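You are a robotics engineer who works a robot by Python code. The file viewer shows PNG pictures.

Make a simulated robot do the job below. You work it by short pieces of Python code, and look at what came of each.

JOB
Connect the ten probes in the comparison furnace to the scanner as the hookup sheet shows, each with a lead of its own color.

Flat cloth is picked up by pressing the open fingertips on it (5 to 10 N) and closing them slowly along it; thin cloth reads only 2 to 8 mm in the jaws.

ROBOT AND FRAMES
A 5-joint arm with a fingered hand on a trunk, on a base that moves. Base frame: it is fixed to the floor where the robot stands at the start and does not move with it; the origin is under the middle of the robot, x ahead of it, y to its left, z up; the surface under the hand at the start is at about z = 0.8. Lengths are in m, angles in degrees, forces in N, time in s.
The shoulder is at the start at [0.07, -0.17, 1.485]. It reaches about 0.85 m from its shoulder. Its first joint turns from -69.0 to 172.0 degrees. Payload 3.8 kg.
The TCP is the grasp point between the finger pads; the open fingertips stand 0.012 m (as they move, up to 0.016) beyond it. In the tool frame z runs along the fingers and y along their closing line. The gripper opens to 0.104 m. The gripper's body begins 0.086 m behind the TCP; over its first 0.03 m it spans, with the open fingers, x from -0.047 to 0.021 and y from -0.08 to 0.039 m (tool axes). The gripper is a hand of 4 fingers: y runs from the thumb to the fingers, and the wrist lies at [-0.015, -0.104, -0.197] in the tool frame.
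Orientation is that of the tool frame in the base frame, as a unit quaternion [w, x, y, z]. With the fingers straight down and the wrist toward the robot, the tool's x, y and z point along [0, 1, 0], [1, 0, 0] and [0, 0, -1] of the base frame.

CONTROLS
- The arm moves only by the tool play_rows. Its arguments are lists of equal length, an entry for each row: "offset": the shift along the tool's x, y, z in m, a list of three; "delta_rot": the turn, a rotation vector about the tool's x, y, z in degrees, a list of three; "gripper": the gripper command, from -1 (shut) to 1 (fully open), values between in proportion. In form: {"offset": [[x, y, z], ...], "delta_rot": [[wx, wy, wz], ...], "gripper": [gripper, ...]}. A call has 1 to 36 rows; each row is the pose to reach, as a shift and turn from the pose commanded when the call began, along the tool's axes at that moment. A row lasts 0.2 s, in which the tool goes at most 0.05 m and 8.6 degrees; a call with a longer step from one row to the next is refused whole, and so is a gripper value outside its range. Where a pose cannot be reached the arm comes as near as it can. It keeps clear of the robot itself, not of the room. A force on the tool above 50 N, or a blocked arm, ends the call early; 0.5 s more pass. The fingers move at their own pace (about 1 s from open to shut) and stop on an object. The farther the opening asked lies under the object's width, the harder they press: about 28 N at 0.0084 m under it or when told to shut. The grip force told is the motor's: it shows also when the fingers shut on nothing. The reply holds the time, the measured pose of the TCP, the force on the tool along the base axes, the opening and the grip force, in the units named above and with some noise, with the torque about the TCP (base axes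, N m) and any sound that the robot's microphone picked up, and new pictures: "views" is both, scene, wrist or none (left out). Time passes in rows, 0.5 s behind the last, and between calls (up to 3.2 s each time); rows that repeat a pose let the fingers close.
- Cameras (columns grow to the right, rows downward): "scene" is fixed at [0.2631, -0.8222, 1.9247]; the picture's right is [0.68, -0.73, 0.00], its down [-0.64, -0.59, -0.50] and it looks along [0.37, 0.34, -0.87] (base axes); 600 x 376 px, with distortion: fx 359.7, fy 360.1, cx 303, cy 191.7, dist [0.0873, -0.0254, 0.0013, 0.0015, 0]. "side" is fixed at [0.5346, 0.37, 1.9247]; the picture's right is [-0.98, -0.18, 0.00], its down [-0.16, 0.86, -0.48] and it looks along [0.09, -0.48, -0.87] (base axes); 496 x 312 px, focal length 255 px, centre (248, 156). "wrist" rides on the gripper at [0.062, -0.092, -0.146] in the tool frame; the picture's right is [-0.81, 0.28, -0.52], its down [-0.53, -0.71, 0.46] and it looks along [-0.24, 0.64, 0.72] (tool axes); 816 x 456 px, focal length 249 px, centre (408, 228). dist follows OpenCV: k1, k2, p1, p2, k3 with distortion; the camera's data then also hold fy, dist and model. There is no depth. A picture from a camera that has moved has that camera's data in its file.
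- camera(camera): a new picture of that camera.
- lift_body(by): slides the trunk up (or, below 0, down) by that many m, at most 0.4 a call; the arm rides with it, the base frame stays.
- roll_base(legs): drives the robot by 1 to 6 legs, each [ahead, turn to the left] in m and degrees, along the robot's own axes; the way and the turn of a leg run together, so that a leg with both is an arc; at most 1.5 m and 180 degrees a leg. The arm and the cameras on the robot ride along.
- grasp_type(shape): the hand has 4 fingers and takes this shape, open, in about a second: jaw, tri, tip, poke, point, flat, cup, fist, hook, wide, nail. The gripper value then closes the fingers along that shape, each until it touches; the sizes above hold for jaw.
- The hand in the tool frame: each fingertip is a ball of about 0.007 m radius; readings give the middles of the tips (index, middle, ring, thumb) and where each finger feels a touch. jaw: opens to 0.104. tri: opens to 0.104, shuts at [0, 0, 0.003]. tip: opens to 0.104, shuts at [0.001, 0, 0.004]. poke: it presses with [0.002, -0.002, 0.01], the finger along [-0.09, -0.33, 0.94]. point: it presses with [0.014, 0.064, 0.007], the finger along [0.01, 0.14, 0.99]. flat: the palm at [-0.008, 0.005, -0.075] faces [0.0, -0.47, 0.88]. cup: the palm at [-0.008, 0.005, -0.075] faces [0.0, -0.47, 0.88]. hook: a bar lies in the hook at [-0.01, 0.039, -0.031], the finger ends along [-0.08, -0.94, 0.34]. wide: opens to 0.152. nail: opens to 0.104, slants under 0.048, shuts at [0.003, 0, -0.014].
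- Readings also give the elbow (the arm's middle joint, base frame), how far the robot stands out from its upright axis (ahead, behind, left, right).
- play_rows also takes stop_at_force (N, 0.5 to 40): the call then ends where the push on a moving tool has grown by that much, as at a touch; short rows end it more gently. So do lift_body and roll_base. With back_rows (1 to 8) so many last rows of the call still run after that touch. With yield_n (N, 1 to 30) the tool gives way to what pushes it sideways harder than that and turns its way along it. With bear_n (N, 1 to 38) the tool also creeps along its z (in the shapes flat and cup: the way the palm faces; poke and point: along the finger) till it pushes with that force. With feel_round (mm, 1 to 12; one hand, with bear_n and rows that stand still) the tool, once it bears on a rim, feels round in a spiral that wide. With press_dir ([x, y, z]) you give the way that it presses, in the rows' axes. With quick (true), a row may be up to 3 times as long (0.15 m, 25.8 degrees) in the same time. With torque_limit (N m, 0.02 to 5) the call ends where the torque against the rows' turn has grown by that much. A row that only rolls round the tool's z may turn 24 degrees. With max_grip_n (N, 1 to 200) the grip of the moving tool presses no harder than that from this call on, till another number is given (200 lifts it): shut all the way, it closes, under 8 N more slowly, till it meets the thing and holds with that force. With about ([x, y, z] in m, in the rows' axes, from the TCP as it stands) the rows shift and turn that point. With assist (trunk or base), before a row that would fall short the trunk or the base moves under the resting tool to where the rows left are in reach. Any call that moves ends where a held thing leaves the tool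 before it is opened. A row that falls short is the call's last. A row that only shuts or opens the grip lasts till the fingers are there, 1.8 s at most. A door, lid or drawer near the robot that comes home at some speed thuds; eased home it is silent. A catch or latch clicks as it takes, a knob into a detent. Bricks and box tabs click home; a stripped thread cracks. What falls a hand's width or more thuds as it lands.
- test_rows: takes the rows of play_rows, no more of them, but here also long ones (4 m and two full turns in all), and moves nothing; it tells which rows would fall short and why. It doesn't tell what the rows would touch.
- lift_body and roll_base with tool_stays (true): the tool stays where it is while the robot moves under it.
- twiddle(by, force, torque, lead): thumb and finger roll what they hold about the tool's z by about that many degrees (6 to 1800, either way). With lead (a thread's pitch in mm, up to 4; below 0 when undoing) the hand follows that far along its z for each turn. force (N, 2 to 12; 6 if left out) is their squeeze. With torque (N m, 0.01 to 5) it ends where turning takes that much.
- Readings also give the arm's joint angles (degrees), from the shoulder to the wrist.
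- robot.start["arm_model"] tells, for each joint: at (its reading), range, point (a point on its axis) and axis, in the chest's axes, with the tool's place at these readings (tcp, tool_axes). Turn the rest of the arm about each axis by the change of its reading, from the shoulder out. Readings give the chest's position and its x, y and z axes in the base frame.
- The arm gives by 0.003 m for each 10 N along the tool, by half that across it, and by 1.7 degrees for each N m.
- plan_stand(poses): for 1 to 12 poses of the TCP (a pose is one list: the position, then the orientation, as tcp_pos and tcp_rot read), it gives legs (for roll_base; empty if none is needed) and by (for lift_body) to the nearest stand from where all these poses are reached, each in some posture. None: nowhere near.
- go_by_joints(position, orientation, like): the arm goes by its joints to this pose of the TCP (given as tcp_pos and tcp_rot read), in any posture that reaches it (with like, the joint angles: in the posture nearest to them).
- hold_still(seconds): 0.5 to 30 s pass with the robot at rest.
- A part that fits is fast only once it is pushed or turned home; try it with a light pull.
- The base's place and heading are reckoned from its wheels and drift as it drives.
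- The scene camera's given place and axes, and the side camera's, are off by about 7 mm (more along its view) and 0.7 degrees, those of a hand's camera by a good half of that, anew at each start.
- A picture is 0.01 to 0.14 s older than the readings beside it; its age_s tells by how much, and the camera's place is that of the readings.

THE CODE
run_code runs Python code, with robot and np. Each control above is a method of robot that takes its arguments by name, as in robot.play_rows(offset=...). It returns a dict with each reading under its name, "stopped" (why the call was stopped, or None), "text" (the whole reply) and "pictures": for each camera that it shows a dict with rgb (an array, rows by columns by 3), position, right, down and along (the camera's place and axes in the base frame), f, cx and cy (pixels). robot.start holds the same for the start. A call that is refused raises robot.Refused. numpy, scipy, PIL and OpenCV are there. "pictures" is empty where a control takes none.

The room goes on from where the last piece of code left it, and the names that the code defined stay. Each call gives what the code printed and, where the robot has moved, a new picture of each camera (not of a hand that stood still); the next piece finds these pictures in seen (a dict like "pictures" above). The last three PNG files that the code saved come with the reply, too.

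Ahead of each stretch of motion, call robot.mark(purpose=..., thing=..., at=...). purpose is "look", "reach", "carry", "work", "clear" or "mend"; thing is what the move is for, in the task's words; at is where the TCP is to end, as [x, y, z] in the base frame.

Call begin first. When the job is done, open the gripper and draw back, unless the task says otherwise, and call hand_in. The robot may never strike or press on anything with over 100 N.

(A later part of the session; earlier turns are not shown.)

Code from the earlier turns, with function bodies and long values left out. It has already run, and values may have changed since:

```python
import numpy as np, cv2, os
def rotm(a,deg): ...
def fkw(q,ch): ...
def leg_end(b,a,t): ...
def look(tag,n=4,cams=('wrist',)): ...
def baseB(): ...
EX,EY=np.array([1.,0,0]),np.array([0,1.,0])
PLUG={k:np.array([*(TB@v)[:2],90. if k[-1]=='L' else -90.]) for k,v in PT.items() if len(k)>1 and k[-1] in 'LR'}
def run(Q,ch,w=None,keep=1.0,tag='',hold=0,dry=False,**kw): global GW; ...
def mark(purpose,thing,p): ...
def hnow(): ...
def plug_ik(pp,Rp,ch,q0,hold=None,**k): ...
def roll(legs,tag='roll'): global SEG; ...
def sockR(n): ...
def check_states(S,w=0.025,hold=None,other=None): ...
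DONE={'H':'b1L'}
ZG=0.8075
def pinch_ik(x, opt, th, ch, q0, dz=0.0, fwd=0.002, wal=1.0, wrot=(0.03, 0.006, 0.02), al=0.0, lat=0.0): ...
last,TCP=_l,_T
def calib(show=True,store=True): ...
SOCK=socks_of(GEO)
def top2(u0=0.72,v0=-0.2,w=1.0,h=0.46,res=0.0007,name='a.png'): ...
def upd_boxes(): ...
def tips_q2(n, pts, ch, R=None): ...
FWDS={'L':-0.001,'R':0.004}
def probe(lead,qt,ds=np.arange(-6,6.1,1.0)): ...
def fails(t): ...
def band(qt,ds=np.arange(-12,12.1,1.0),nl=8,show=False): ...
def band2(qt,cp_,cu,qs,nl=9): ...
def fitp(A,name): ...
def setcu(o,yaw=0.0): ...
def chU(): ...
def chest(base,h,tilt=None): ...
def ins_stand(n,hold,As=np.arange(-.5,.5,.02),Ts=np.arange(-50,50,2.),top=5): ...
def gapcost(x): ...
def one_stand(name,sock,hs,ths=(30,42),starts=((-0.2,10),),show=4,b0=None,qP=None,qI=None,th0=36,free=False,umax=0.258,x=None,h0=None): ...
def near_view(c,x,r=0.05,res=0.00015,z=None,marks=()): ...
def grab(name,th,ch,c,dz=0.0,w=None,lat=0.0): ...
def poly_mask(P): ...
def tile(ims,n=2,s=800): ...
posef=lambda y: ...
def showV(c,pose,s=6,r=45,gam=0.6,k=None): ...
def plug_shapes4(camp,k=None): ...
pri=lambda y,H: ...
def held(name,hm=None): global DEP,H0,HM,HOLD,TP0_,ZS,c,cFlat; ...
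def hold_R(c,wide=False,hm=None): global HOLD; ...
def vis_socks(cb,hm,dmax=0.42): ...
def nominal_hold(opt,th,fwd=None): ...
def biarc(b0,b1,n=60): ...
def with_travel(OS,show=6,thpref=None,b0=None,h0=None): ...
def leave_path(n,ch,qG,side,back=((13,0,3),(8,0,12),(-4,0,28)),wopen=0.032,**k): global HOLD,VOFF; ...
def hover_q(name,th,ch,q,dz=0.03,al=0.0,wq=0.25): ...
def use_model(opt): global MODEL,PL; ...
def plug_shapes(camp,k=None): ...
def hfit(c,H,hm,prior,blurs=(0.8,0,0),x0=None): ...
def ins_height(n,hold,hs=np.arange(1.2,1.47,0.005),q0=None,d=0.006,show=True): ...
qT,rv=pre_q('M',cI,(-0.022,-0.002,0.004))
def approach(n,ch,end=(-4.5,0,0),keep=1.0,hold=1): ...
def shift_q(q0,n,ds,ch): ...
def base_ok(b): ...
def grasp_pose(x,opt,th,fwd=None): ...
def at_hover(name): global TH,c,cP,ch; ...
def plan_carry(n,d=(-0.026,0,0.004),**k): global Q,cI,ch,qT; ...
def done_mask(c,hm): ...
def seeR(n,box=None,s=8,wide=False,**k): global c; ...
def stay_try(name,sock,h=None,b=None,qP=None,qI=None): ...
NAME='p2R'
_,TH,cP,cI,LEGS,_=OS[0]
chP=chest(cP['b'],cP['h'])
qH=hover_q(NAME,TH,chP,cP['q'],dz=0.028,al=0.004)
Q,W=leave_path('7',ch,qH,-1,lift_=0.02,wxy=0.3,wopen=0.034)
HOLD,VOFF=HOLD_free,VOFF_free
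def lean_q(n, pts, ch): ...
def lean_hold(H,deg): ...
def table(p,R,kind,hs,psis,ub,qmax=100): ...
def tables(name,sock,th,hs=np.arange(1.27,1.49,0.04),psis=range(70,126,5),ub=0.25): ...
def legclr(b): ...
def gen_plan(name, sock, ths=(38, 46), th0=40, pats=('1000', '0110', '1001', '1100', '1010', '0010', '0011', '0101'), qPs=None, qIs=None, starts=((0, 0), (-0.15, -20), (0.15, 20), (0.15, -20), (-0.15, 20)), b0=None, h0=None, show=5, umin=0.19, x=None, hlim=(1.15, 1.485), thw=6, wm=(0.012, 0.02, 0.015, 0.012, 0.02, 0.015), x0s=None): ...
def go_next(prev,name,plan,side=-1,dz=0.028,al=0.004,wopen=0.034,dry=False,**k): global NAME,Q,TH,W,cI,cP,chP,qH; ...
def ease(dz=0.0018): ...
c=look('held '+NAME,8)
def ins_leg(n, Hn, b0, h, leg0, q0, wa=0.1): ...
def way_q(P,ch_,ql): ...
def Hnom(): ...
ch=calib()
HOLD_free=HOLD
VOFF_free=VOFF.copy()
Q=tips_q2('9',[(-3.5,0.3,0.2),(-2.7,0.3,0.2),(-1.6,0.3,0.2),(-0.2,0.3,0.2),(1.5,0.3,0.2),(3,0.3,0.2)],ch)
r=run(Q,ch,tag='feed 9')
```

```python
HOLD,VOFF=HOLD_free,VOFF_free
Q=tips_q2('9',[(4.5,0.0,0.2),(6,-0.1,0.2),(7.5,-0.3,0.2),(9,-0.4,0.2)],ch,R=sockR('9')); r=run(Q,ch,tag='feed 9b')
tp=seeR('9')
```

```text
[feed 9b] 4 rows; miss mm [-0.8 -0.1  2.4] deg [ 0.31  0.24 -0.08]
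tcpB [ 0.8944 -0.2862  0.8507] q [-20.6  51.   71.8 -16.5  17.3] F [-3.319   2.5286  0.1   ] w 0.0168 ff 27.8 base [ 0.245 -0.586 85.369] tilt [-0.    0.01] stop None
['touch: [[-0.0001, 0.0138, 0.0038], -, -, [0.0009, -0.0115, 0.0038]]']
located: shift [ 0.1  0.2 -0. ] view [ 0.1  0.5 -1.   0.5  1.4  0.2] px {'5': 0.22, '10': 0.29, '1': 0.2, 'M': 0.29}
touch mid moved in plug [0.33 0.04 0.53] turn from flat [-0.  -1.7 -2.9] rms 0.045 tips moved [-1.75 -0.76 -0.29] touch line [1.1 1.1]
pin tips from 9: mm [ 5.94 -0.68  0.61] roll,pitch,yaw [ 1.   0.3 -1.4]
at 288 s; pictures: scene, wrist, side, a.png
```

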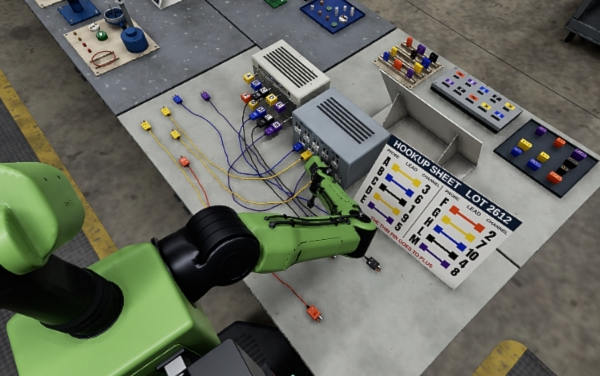

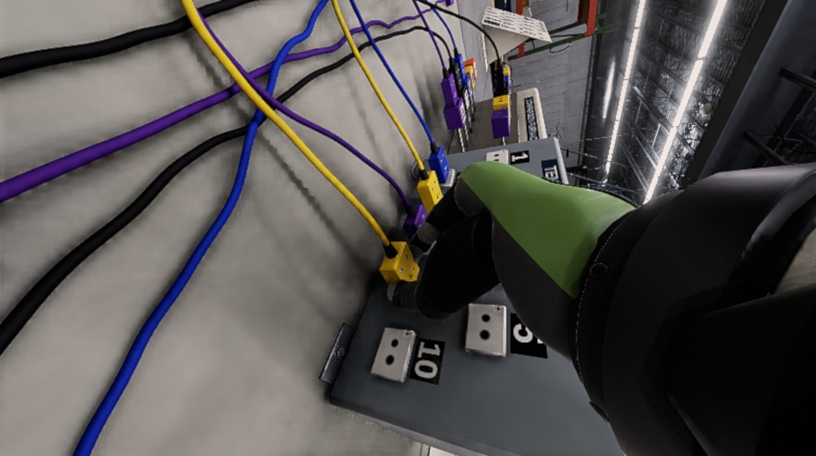

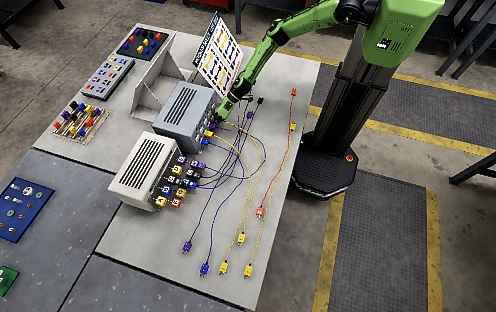

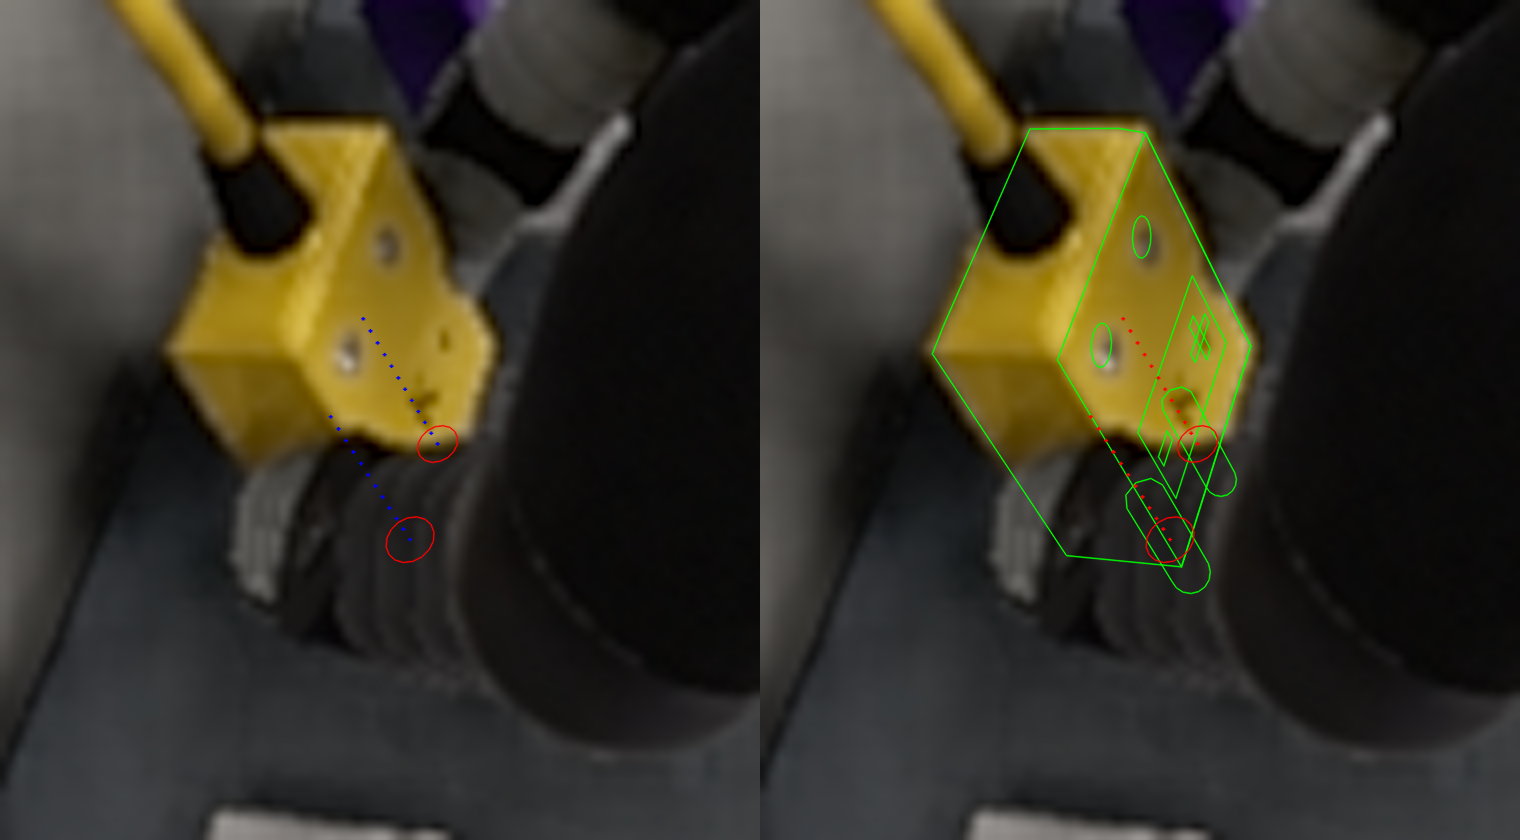

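```python
HOLD,VOFF=HOLD_free,VOFF_free
Q=tips_q2('9',[(10.5,-0.1,0.1),(12.5,-0.3,0),(15.5,-0.7,0),(18.5,-1.1,0),(21.5,-1.5,0),(23.5,-1.7,0),(25,-1.9,0)],ch,R=sockR('9')); r=run(Q,ch,tag='home 9')
tp=seeR('9')
```

```text
[home 9] 7 rows; miss mm [-7.4  2.1  3.4] deg [0.2  0.23 0.27]
tcpB [ 0.9037 -0.2855  0.8513] q [-19.5  50.9  68.5 -13.   17. ] F [-16.1853   0.6742  -1.1   ] w 0.0171 ff 28.1 base [ 0.245 -0.586 85.347] tilt [-0.13 -0.  ] stop None
['touch: [[0.0012, 0.014, 0.0038], -, -, [0.0027, -0.0113, 0.0023]]', 'heard: snap']
located: shift [ 0. -0.  0.] view [ 0.1 -0.1 -0.8  0.4  1.7 -0. ] px {'5': 0.37, '10': 0.39, '1': 0.1, 'M': 0.37}
touch mid moved in plug [0.78 0.07 1.17] turn from flat [-0.3 -1.7 -2.8] rms 0.054 tips moved [-3.88 -0.52 -1.26] touch line [ 4.1 -0.6]
pin tips from 9: mm [13.21 -0.34  0.55] roll,pitch,yaw [ 1.9 -0.1 -1. ]
at 290 s; pictures: scene, wrist, side, a.png
```

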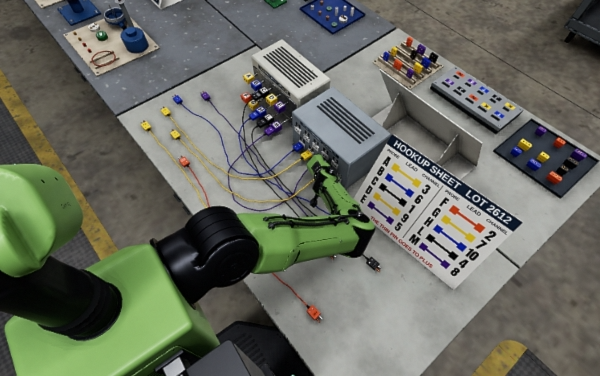

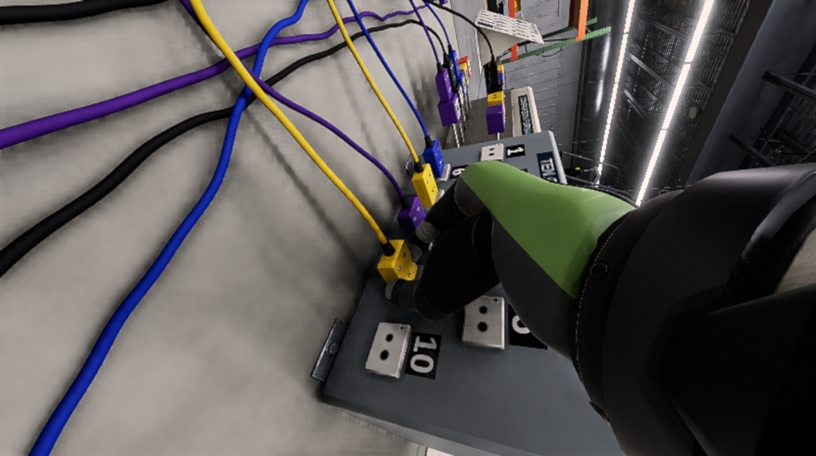

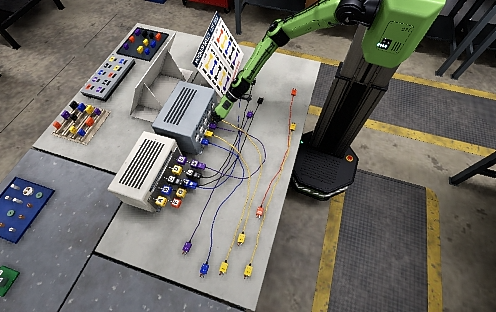

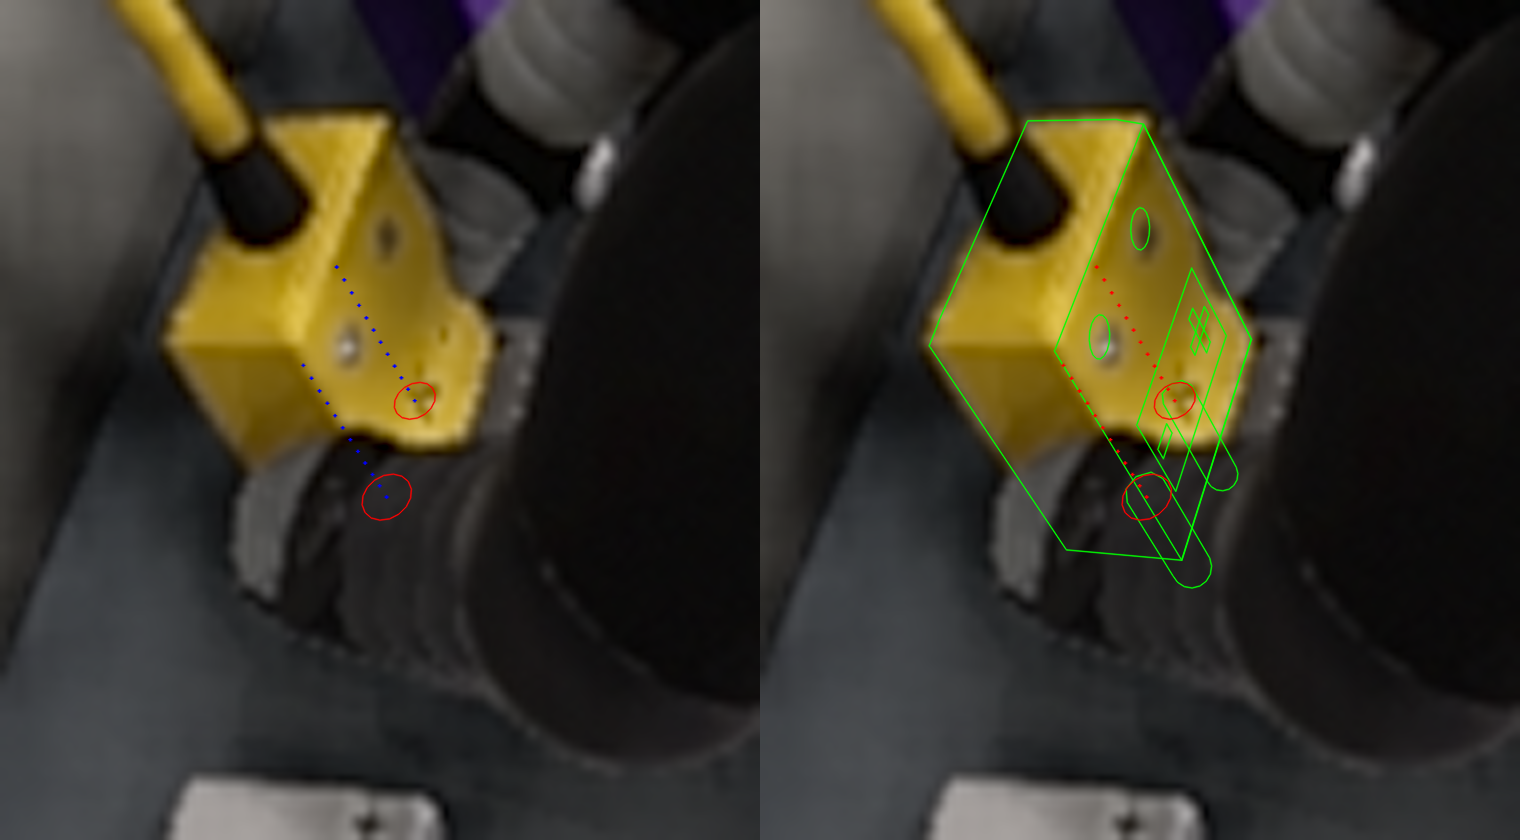

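```python
DONE['9']='y2R'; upd_boxes(); TILT=rotm(EX,0.02)
top2(v0=-0.2,w=1.3,res=0.0008)
tables('b1R','10',39,psis=range(55,111,5))
```

```text
psi       55           60           65           70           75           80           85           90           95          100          105          110     
1.27 -0.401( 0.8) -0.455( 0.7) -0.510( 0.7) -0.566( 0.7) -0.624( 0.6) -0.684( 0.6) -0.744( 0.7) -0.802( 0.5) -0.857( 0.5) -0.906( 0.6) -0.946( 0.8)       -     
1.31       -      -0.365( 0.7) -0.440( 0.7) -0.508( 0.7) -0.575( 0.7) -0.641( 0.6) -0.706( 0.6) -0.769( 0.6) -0.828( 0.6) -0.880( 0.7) -0.922( 0.9)       -     
1.35       -            -            -            -      -0.486( 0.6) -0.575( 0.6) -0.653( 0.6) -0.725( 0.6) -0.790( 0.6) -0.846( 0.7) -0.890( 1.0) -0.919( 1.9)
1.39       -            -            -            -            -            -      -0.417( 0.4) -0.659( 0.6) -0.738( 0.6) -0.801( 0.8) -0.849( 1.2) -0.877( 4.5)
1.43       -            -            -            -            -            -            -            -      -0.453( 0.4) -0.424( 0.3) -0.409( 0.2) -0.399( 0.3)
1.47       -            -            -            -            -            -            -            -            -      -0.567( 0.6) -0.475( 0.4) -0.448( 1.0)

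1.27 -0.389( 9.5) -0.439( 5.7) -0.487( 3.8) -0.534( 2.8) -0.579( 2.2) -0.623( 1.9) -0.666( 1.8) -0.707( 1.8) -0.747( 2.0) -0.784( 2.4) -0.819( 2.8) -0.850( 3.1)
1.31 -0.350(10.0) -0.407( 5.5) -0.460( 3.4) -0.510( 2.3) -0.558( 1.7) -0.603( 1.3) -0.647( 1.1) -0.688( 0.9) -0.727( 0.9) -0.763( 0.9) -0.796( 0.9) -0.826( 1.0)
1.35 -0.034( 9.3) -0.369( 6.1) -0.430( 3.7) -0.486( 2.4) -0.538( 1.7) -0.587( 1.4) -0.633( 1.1) -0.676( 1.0) -0.715( 0.9) -0.751( 0.8) -0.784( 0.8) -0.813( 0.9)
1.39 -0.208(13.3) -0.317( 7.3) -0.392( 4.2) -0.457( 2.8) -0.517( 2.0) -0.572( 1.6) -0.622( 1.3) -0.668( 1.2) -0.709( 1.1) -0.745( 1.1) -0.776( 1.2) -0.803( 1.4)
1.43       -            -      -0.334( 5.6) -0.419( 3.4) -0.491( 2.4) -0.554( 1.9) -0.610( 1.7) -0.659( 1.6) -0.701( 1.6) -0.737( 1.8) -0.765( 2.6) -0.784( 7.6)
1.47       -            -            -      -0.345( 5.9) -0.448( 3.5) -0.525( 2.7) -0.589( 2.5) -0.642( 2.7) -0.683( 3.7) -0.711(11.3) -0.710(37.5)       -
at 290 s; pictures: a.png
```

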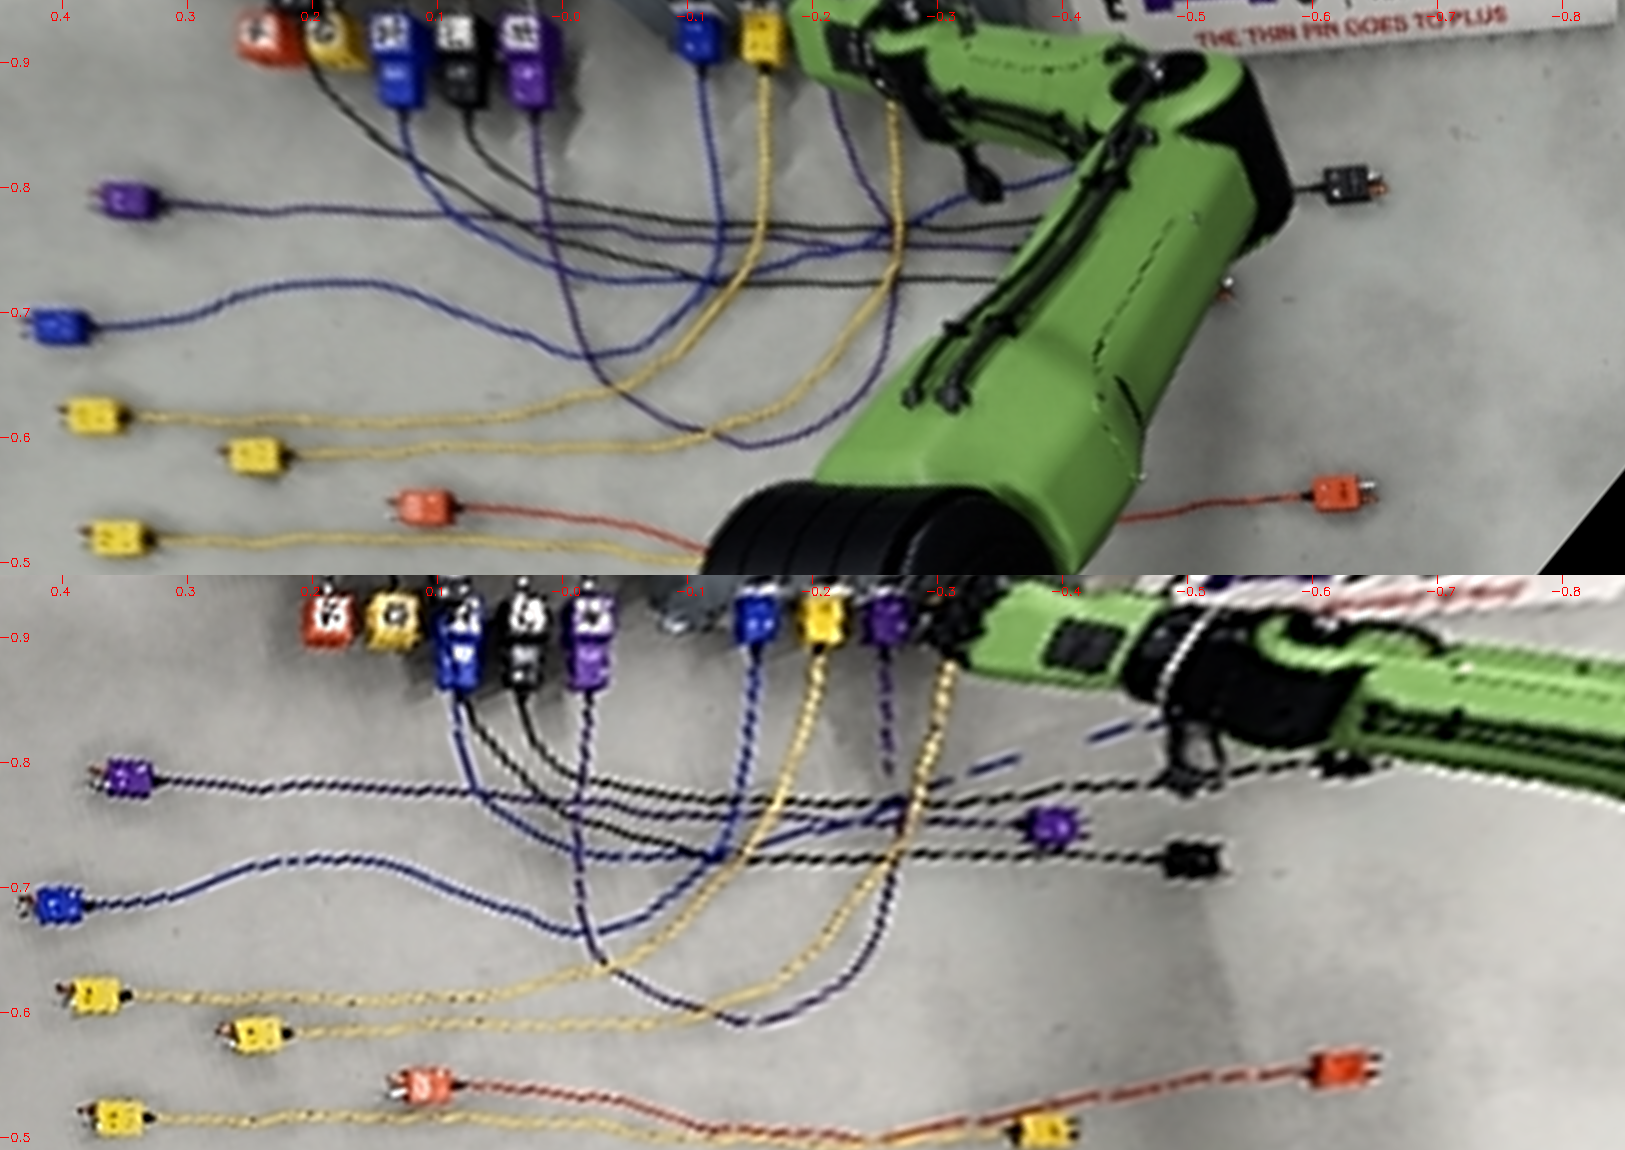

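```python
PLUG['b1R']=np.array([0.840,-0.532,-84.0])
GP=gen_plan('b1R','10',ths=(38,46),pats=('1000','1100','0110'),qPs=[np.array([-50,45,85,-75,95.])],qIs=[np.array([-21,51,70,-15,16.])],x0s=[(-0.02,-3.5,-0.04,-0.02,-3,0),(-0.09,6,0,0,-5,0)])
```

```text
1000: total 3.3 tilt 38.0 res 0.2 moves [-0.024 -0.129  0.    -0.     0.     0.   ]
a -0.024 t -0.1 h 1.390 b [ 0.243 -0.61  85.222] q [-24.  43.  77. -81.  74.] k [-0.4  0.4 -1. ] ax [-0.4 -0.9  0.3] s 0.15 gap 1 qc 0.6 tot 0.6
a -0.000 t 0.0 h 1.390 b [ 0.243 -0.61  85.222] q [-26.  54.  72. -11.  21.] k [ 0.7  0.9 -0.4] ax [-0.7  0.7  0.1] s 0.14 gap 1 qc 1.5 tot 1.5
0110: total 3.8 tilt 39.7 res 0.0 moves [-0.    -0.     0.    -0.024 -1.752  0.   ]
a -0.000 t -0.0 h 1.390 b [ 0.245 -0.586 85.351] q [-27.  43.  77. -81.  75.] k [-0.4  0.4 -1.1] ax [-0.4 -0.9  0.3] s 0.15 gap 1 qc 0.6 tot 0.6
a -0.024 t -1.8 h 1.390 b [ 0.243 -0.61  83.599] q [-23.  52.  72. -12.  16.] k [ 0.7  0.8 -0.3] ax [-0.7  0.7  0.2] s 0.13 gap 1 qc 1.4 tot 1.4
1100: total 3.8 tilt 39.2 res 0.0 moves [-0.024 -2.119 -0.023 -0.     0.     0.   ]
a -0.024 t -2.1 h 1.366 b [ 0.242 -0.61  83.232] q [-24.  45.  81. -86.  72.] k [-0.4  0.5 -1. ] ax [-0.4 -0.9  0.2] s 0.15 gap 1 qc 0.6 tot 0.6
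a -0.000 t 0.0 h 1.366 b [ 0.242 -0.61  83.232] q [-27.  56.  77. -15.  21.] k [ 0.7  1.  -0.3] ax [-0.7  0.7  0.1] s 0.14 gap 1 qc 1.3 tot 1.3
at 290 s; pictures: none, as the robot has not moved
```

```python
th,c_,d=stay_try('b1R','10',b=np.array(leg_end(baseB(),-0.024,-0.7)),qP=GP[0][3]['q'],qI=GP[0][4]['q'])
b_=np.array(leg_end(baseB(),-0.024,-0.7)); ch_=chest(b_,hnow())
qp,e,rv=pinch_ik(PLUG['b1R'],'R',39,ch_,GP[0][3]['q'],wrot=(0.03,0.02,0.012)); print(qp.round(),rv.round(1))
qi,e,rv=plug_ik(SOCK['10']-[0.006,0,0],sockR('10'),ch_,GP[0][4]['q'],nominal_hold('R',39),wrot=(0.012,0.025,0.025)); print(qi.round(),rv.round(1))
plan=(0,'1000',39,dict(a=-0.024,t=-0.7,b=b_,h=hnow(),q=qp),dict(a=0,t=0,b=b_,h=hnow(),q=qi),np.zeros(6),0)
go_next('9','b1R',plan,bow=(-0.015,0))
print(check_states([(qH,chP),(qp,chP)],0.034))
```

```text
theta 36.7 resid [-0. -0. -0.] [ 0. -0.  0.]
a 0.000 t 0.0 h 1.390 b [ 0.243 -0.61  84.651] q [-24.  43.  77. -80.  75.] k [-0.4  0.4 -1. ] ax [-0.4 -0.9  0.3] s 0.15 gap 1 qc 0.6 tot 0.0
insert resid [-0. -0.  0.] [ 1.5 -0.4 -0.1]
a 0.000 t 0.0 h 1.390 b [ 0.243 -0.61  84.651] q [-25.  53.  71.  -9.  21.] k [ 0.8  0.9 -0.4] ax [-0.7  0.7  0.2] s 0.14 gap 1 qc 1.6 tot 0.0
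[-23.  43.  76. -82.  73.] [-0.5  0.8 -1.1]
[-25.  53.  72. -12.  19.] [-0.4  0.1  0. ]
hover [-25.  45.  81. -88.  72.] 39 [0. 0. 0. 0. 0. 0.]
[[0.88, -0.3, 0.88], [0.88, -0.33, 0.88], [0.88, -0.37, 0.88], [0.87, -0.4, 0.87], [0.86, -0.44, 0.86], [0.85, -0.48, 0.85], [0.84, -0.5, 0.84]]
[[-27.0, 56.0, 84.0, -31.0, 28.0], [-27.0, 54.0, 90.0, -59.0, 42.0], [-25.0, 50.0, 88.0, -79.0, 57.0], [-25.0, 45.0, 82.0, -88.0, 71.0]]
15 rows gear 0.008 scanner bench 0.027 arm 0.19 max gap 0.001
dry ok 20 (np.float64(0.022078095799856874), np.float64(6.946740366116404))
gear 0.029 sheet bench -0.001 arm 0.19
at 290 s; pictures: scene, wrist, side
```

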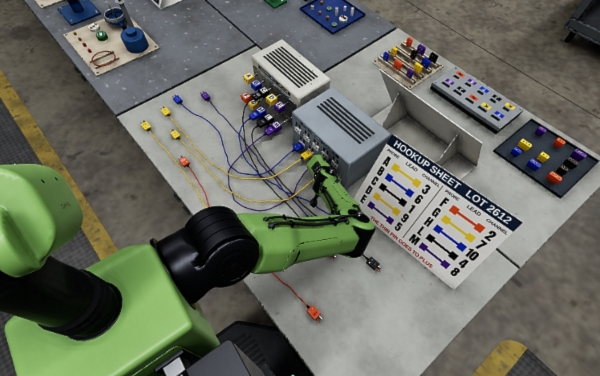

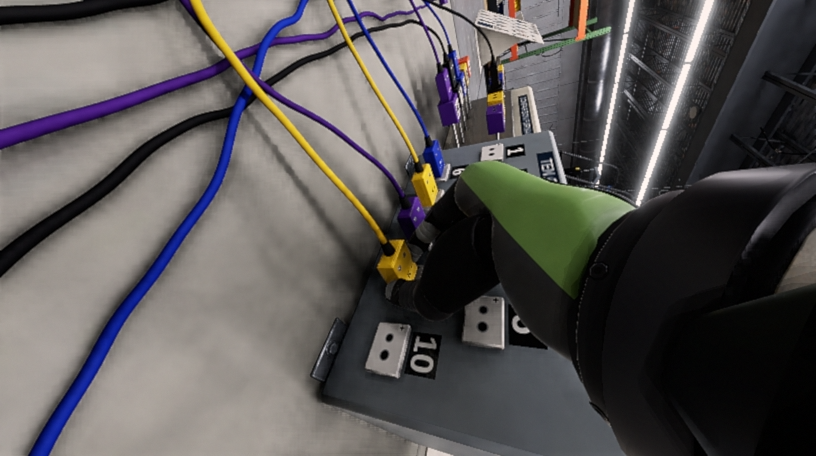

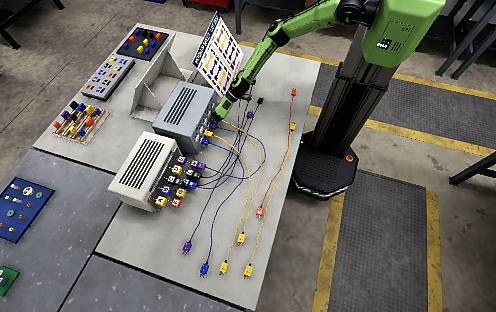

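```python
go_next('9','b1R',plan,bow=(-0.035,0),wxy=1.0)
cl=check_states([(q,ch) for q in Q[6:]],0.034); print(cl)
if float(cl.split()[1])>0.012:
    mark('clear','yellow lead plug in channel 9',fkw(qH,ch)[2])
    r=run(Q,ch,w=W,keep=0.3,tag='leave 9')
    if r is not None and not r['stopped']:
        mark('reach','blue lead plug for channel 10',fkw(qH,chP)[2])
        roll([(cP['a'],cP['t'])]); at_hover(NAME)
```

```text
hover [-25.  45.  81. -88.  72.] 39 [0. 0. 0. 0. 0. 0.]
[[0.87, -0.3, 0.88], [0.85, -0.33, 0.88], [0.84, -0.37, 0.88], [0.83, -0.4, 0.88], [0.83, -0.43, 0.87], [0.83, -0.46, 0.86], [0.84, -0.49, 0.84], [0.84, -0.51, 0.84]]
[[-29.0, 57.0, 87.0, -31.0, 27.0], [-31.0, 54.0, 97.0, -62.0, 40.0], [-27.0, 49.0, 94.0, -82.0, 52.0], [-25.0, 45.0, 84.0, -89.0, 69.0]]
16 rows gear 0.016 plug 9 bench 0.027 arm 0.20 max gap 0.001
dry ok 21 (np.float64(0.02157740272997182), np.float64(6.76952234459527))
gear 0.016 plug 9 bench 0.027 arm 0.20
[leave 9] 21 rows; miss mm [-0.3  0.1 -1.2] deg [ 0.19  0.1  -0.02]
tcpB [ 0.8402 -0.5074  0.8362] q [-24.9  44.9  81.3 -87.9  72.7] F [ 0.0451 -0.2966 -0.1   ] w 0.034 ff 0.1 base [ 0.245 -0.586 85.351] tilt [ 0.03 -0.01] stop None
tcpB [ 0.839  -0.5403  0.8358] q [-24.9  44.9  81.3 -88.1  72.4] F [-0.7909 -0.1203  0.1   ] w 0.034 ff 0.0 base [ 0.243 -0.609 84.551] tilt [ 0.02 -0.11] stop None
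too few sockets []
b1R [  0.8406  -0.5325 -81.7419] sd [0.05 0.07 0.15] rms 0.036 seen 0.95 moved [ 0.6 -0.5  2.3]
calib dp [1.3 0.2 3.2] dr [-0.1 -0.1 -0.1] err 2.1 bias [ 0.   0.  -0.1  0.3 -0.2]
GT from plug [ -1.3 -10.1  25.7]
theta 36 [-26.  44.  78. -79.  75.] [-0.1  0.1 -0.2]
theta 39 [-23.  43.  76. -81.  72.] [-0.8  1.1 -1.6]
theta 42 [-21.  43.  74. -82.  70.] [-1.5  2.3 -3.1]
at 297 s; pictures: scene, wrist, side, a.png
```

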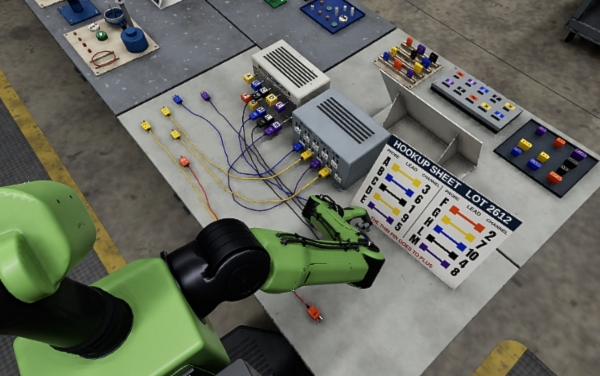

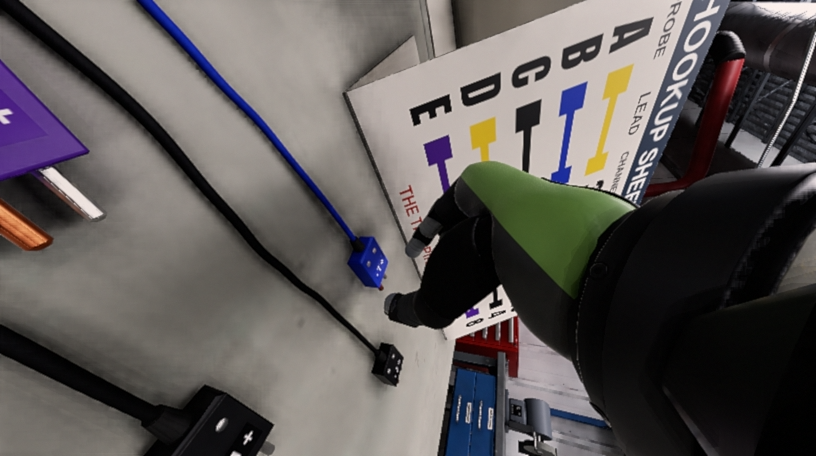

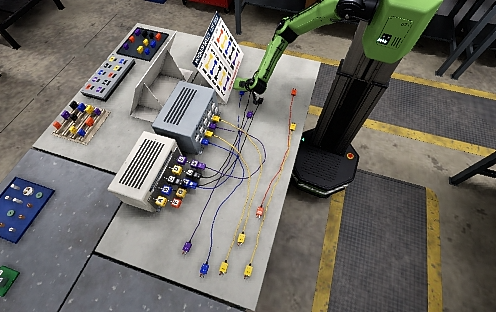

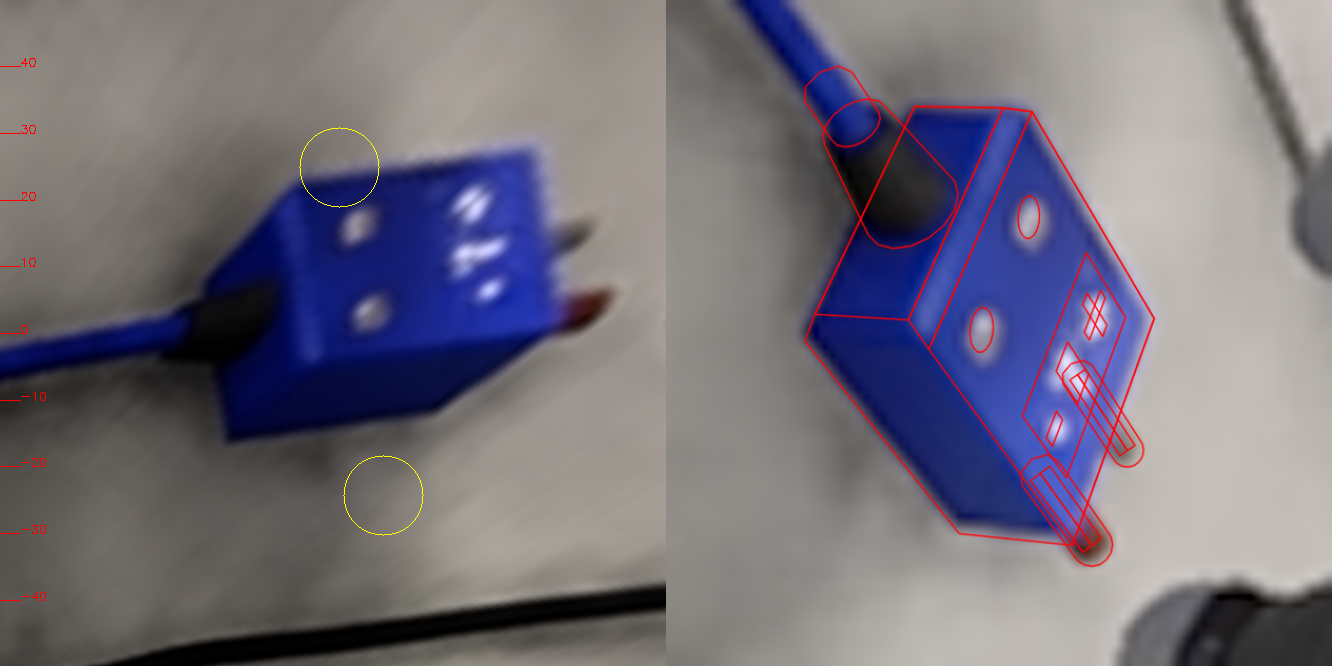

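```python
FWDS['R']=0.003; TH=38
mark('reach','blue lead plug for channel 10',[*PLUG[NAME][:2],ZG])
r=grab(NAME,TH,ch,c,dz=0.0013,w=0.032)
c=look('held '+NAME,8); held(NAME); print(np.array(last['fingertips'])[[0,3]].tolist())
if last['finger_force']>8: plan_carry('10',lift_=0.04,up=0.03,bow=(-0.03,0.0,0))
```

```text
end [-26.  44.  79. -79.  74.] [0. 0. 0.] [-0.1  2.  -0.1]
[pinch b1R] 6 rows; miss mm [0.4 1.7 1.2] deg [-0.15  0.03  0.03]
tcpB [ 0.8411 -0.5318  0.8128] q [-25.7  44.1  79.1 -79.5  74.3] F [-0.1376 -0.4255  0.5   ] w 0.021 ff 27.9 base [ 0.243 -0.609 84.551] tilt [ 0.03 -0.  ] stop None
['touch: [[0.0002, 0.0134, 0.0035], -, -, [-0.0006, -0.0124, 0.0025]]']
too few sockets []
b1R [  0.8436  -0.5341 -80.2982] sd [0.1  0.1  0.34] rms 0.037 seen 0.72 moved [ 3.  -1.6  1.4]
pinch in plug axes [-18.1  -2.1   4.5] skew 1.5 touches in plug [[-17.9, 11.3, 4.3], [-18.6, -14.5, 5.7]]
[[0.0008, 0.0162, 0.0024], [-0.0003, -0.016, 0.0015]]
calib dp [ 1.  -1.7  2.1] dr [ 0.1 -0.1 -0.1] err 0.8 bias [ 0.5 -0.  -0.4  0.2 -0.6]
at socket [-26.  54.  73. -12.  22.] [ 0.9 -0.2 -0. ]
[[0.83, -0.51, 0.84], [0.82, -0.48, 0.86], [0.82, -0.45, 0.87], [0.82, -0.42, 0.88], [0.82, -0.4, 0.88], [0.83, -0.37, 0.87], [0.85, -0.35, 0.86], [0.85, -0.34, 0.86]]
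[[-25.0, 45.0, 85.0, -86.0, 70.0], [-29.0, 49.0, 97.0, -79.0, 54.0], [-34.0, 55.0, 99.0, -58.0, 42.0], [-33.0, 57.0, 88.0, -28.0, 28.0]]
16 rows gear 0.016 plug 9 bench 0.024 arm 0.21 max gap 0.002
dry ok 16 (np.float64(0.024035398609394718), np.float64(6.74913001199687))
at 299 s; pictures: scene, wrist, side, a.png
```

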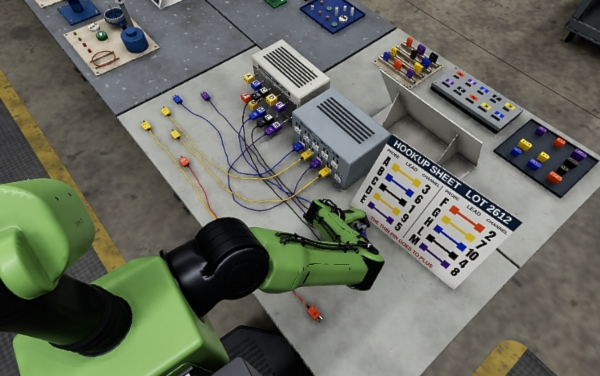

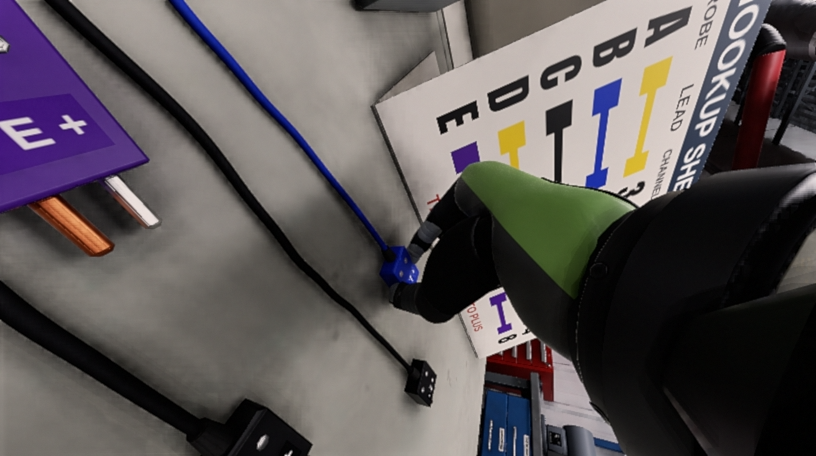

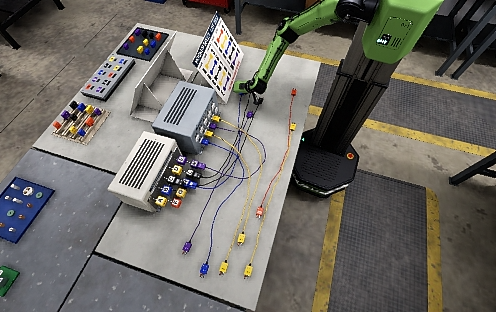

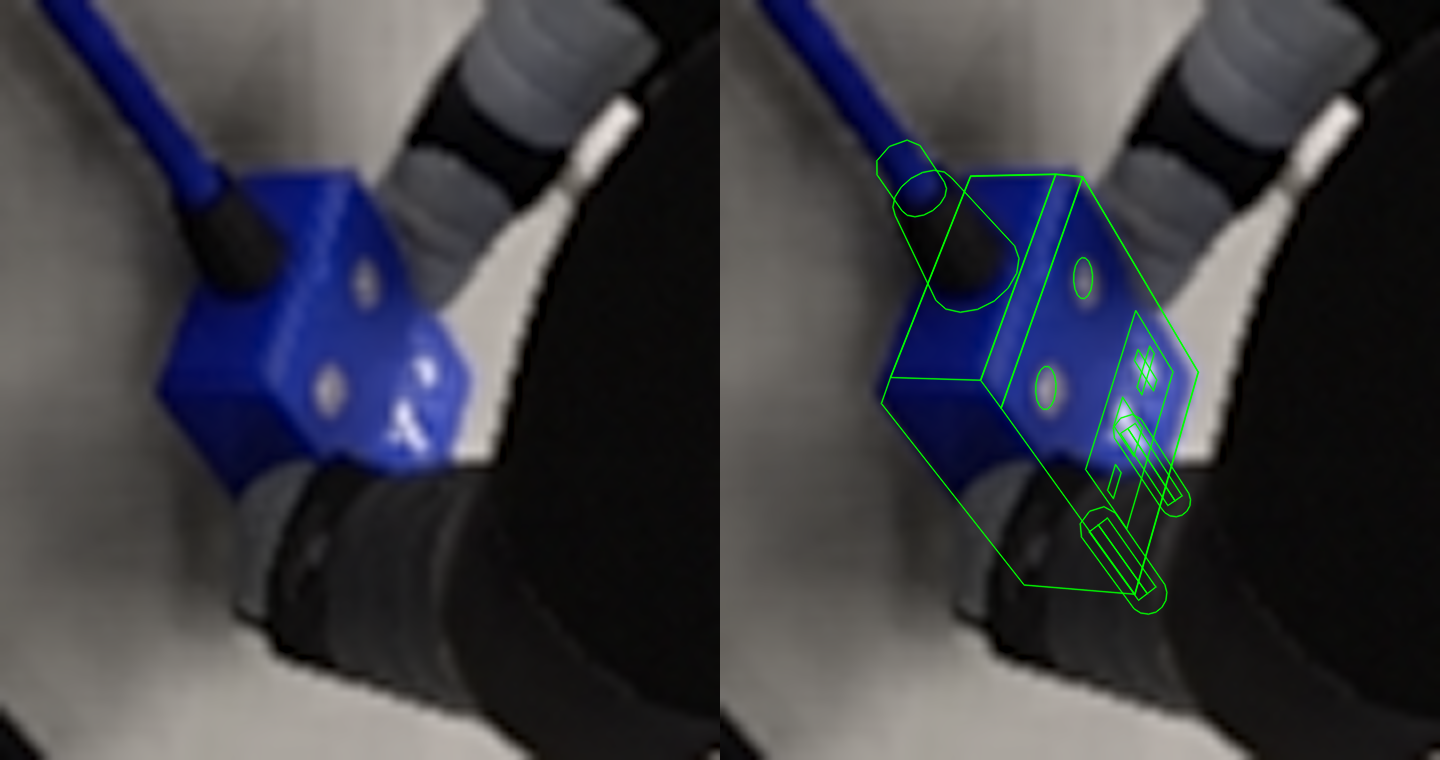

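```python
mark('carry','blue lead plug to scanner channel 10',fkw(qT,ch)[2])
r=run(Q,ch,keep=0.3,tag='carry 10')
if r is not None: seeR('10',wide=True); ch=calib()
```

```text
[carry 10] 16 rows; miss mm [ 1.2 -1.2 -0.9] deg [-0.02  0.06  0.13]
tcpB [ 0.856  -0.3368  0.8544] q [-29.9  54.6  82.7 -20.2  24.4] F [ 0.2751  0.8511 -1.2   ] w 0.0203 ff 27.8 base [ 0.243 -0.609 84.551] tilt [ 0.03 -0.  ] stop None
['touch: [[0.0012, 0.0136, 0.0029], -, -, [-0.0002, -0.012, 0.0024]]']
too few sockets []
touch mid moved in plug [ 0.25 -0.21 -0.68] turn from flat [-0.9 -1.4 -2.6] rms 0.038 tips moved [-0.92 -2.16  1.32] touch line [-3.1 -2. ]
pin tips from 10: mm [-28.04  -1.71   3.26] roll,pitch,yaw [-1.6  1.2 -0.4]
calib dp [-1.4  1.5  1.7] dr [ 0.  -0.1 -0.2] err 3.4 bias [ 0.2 -0.4 -0.7  0.8 -0.6]
at 303 s; pictures: scene, wrist, side, a.png
```

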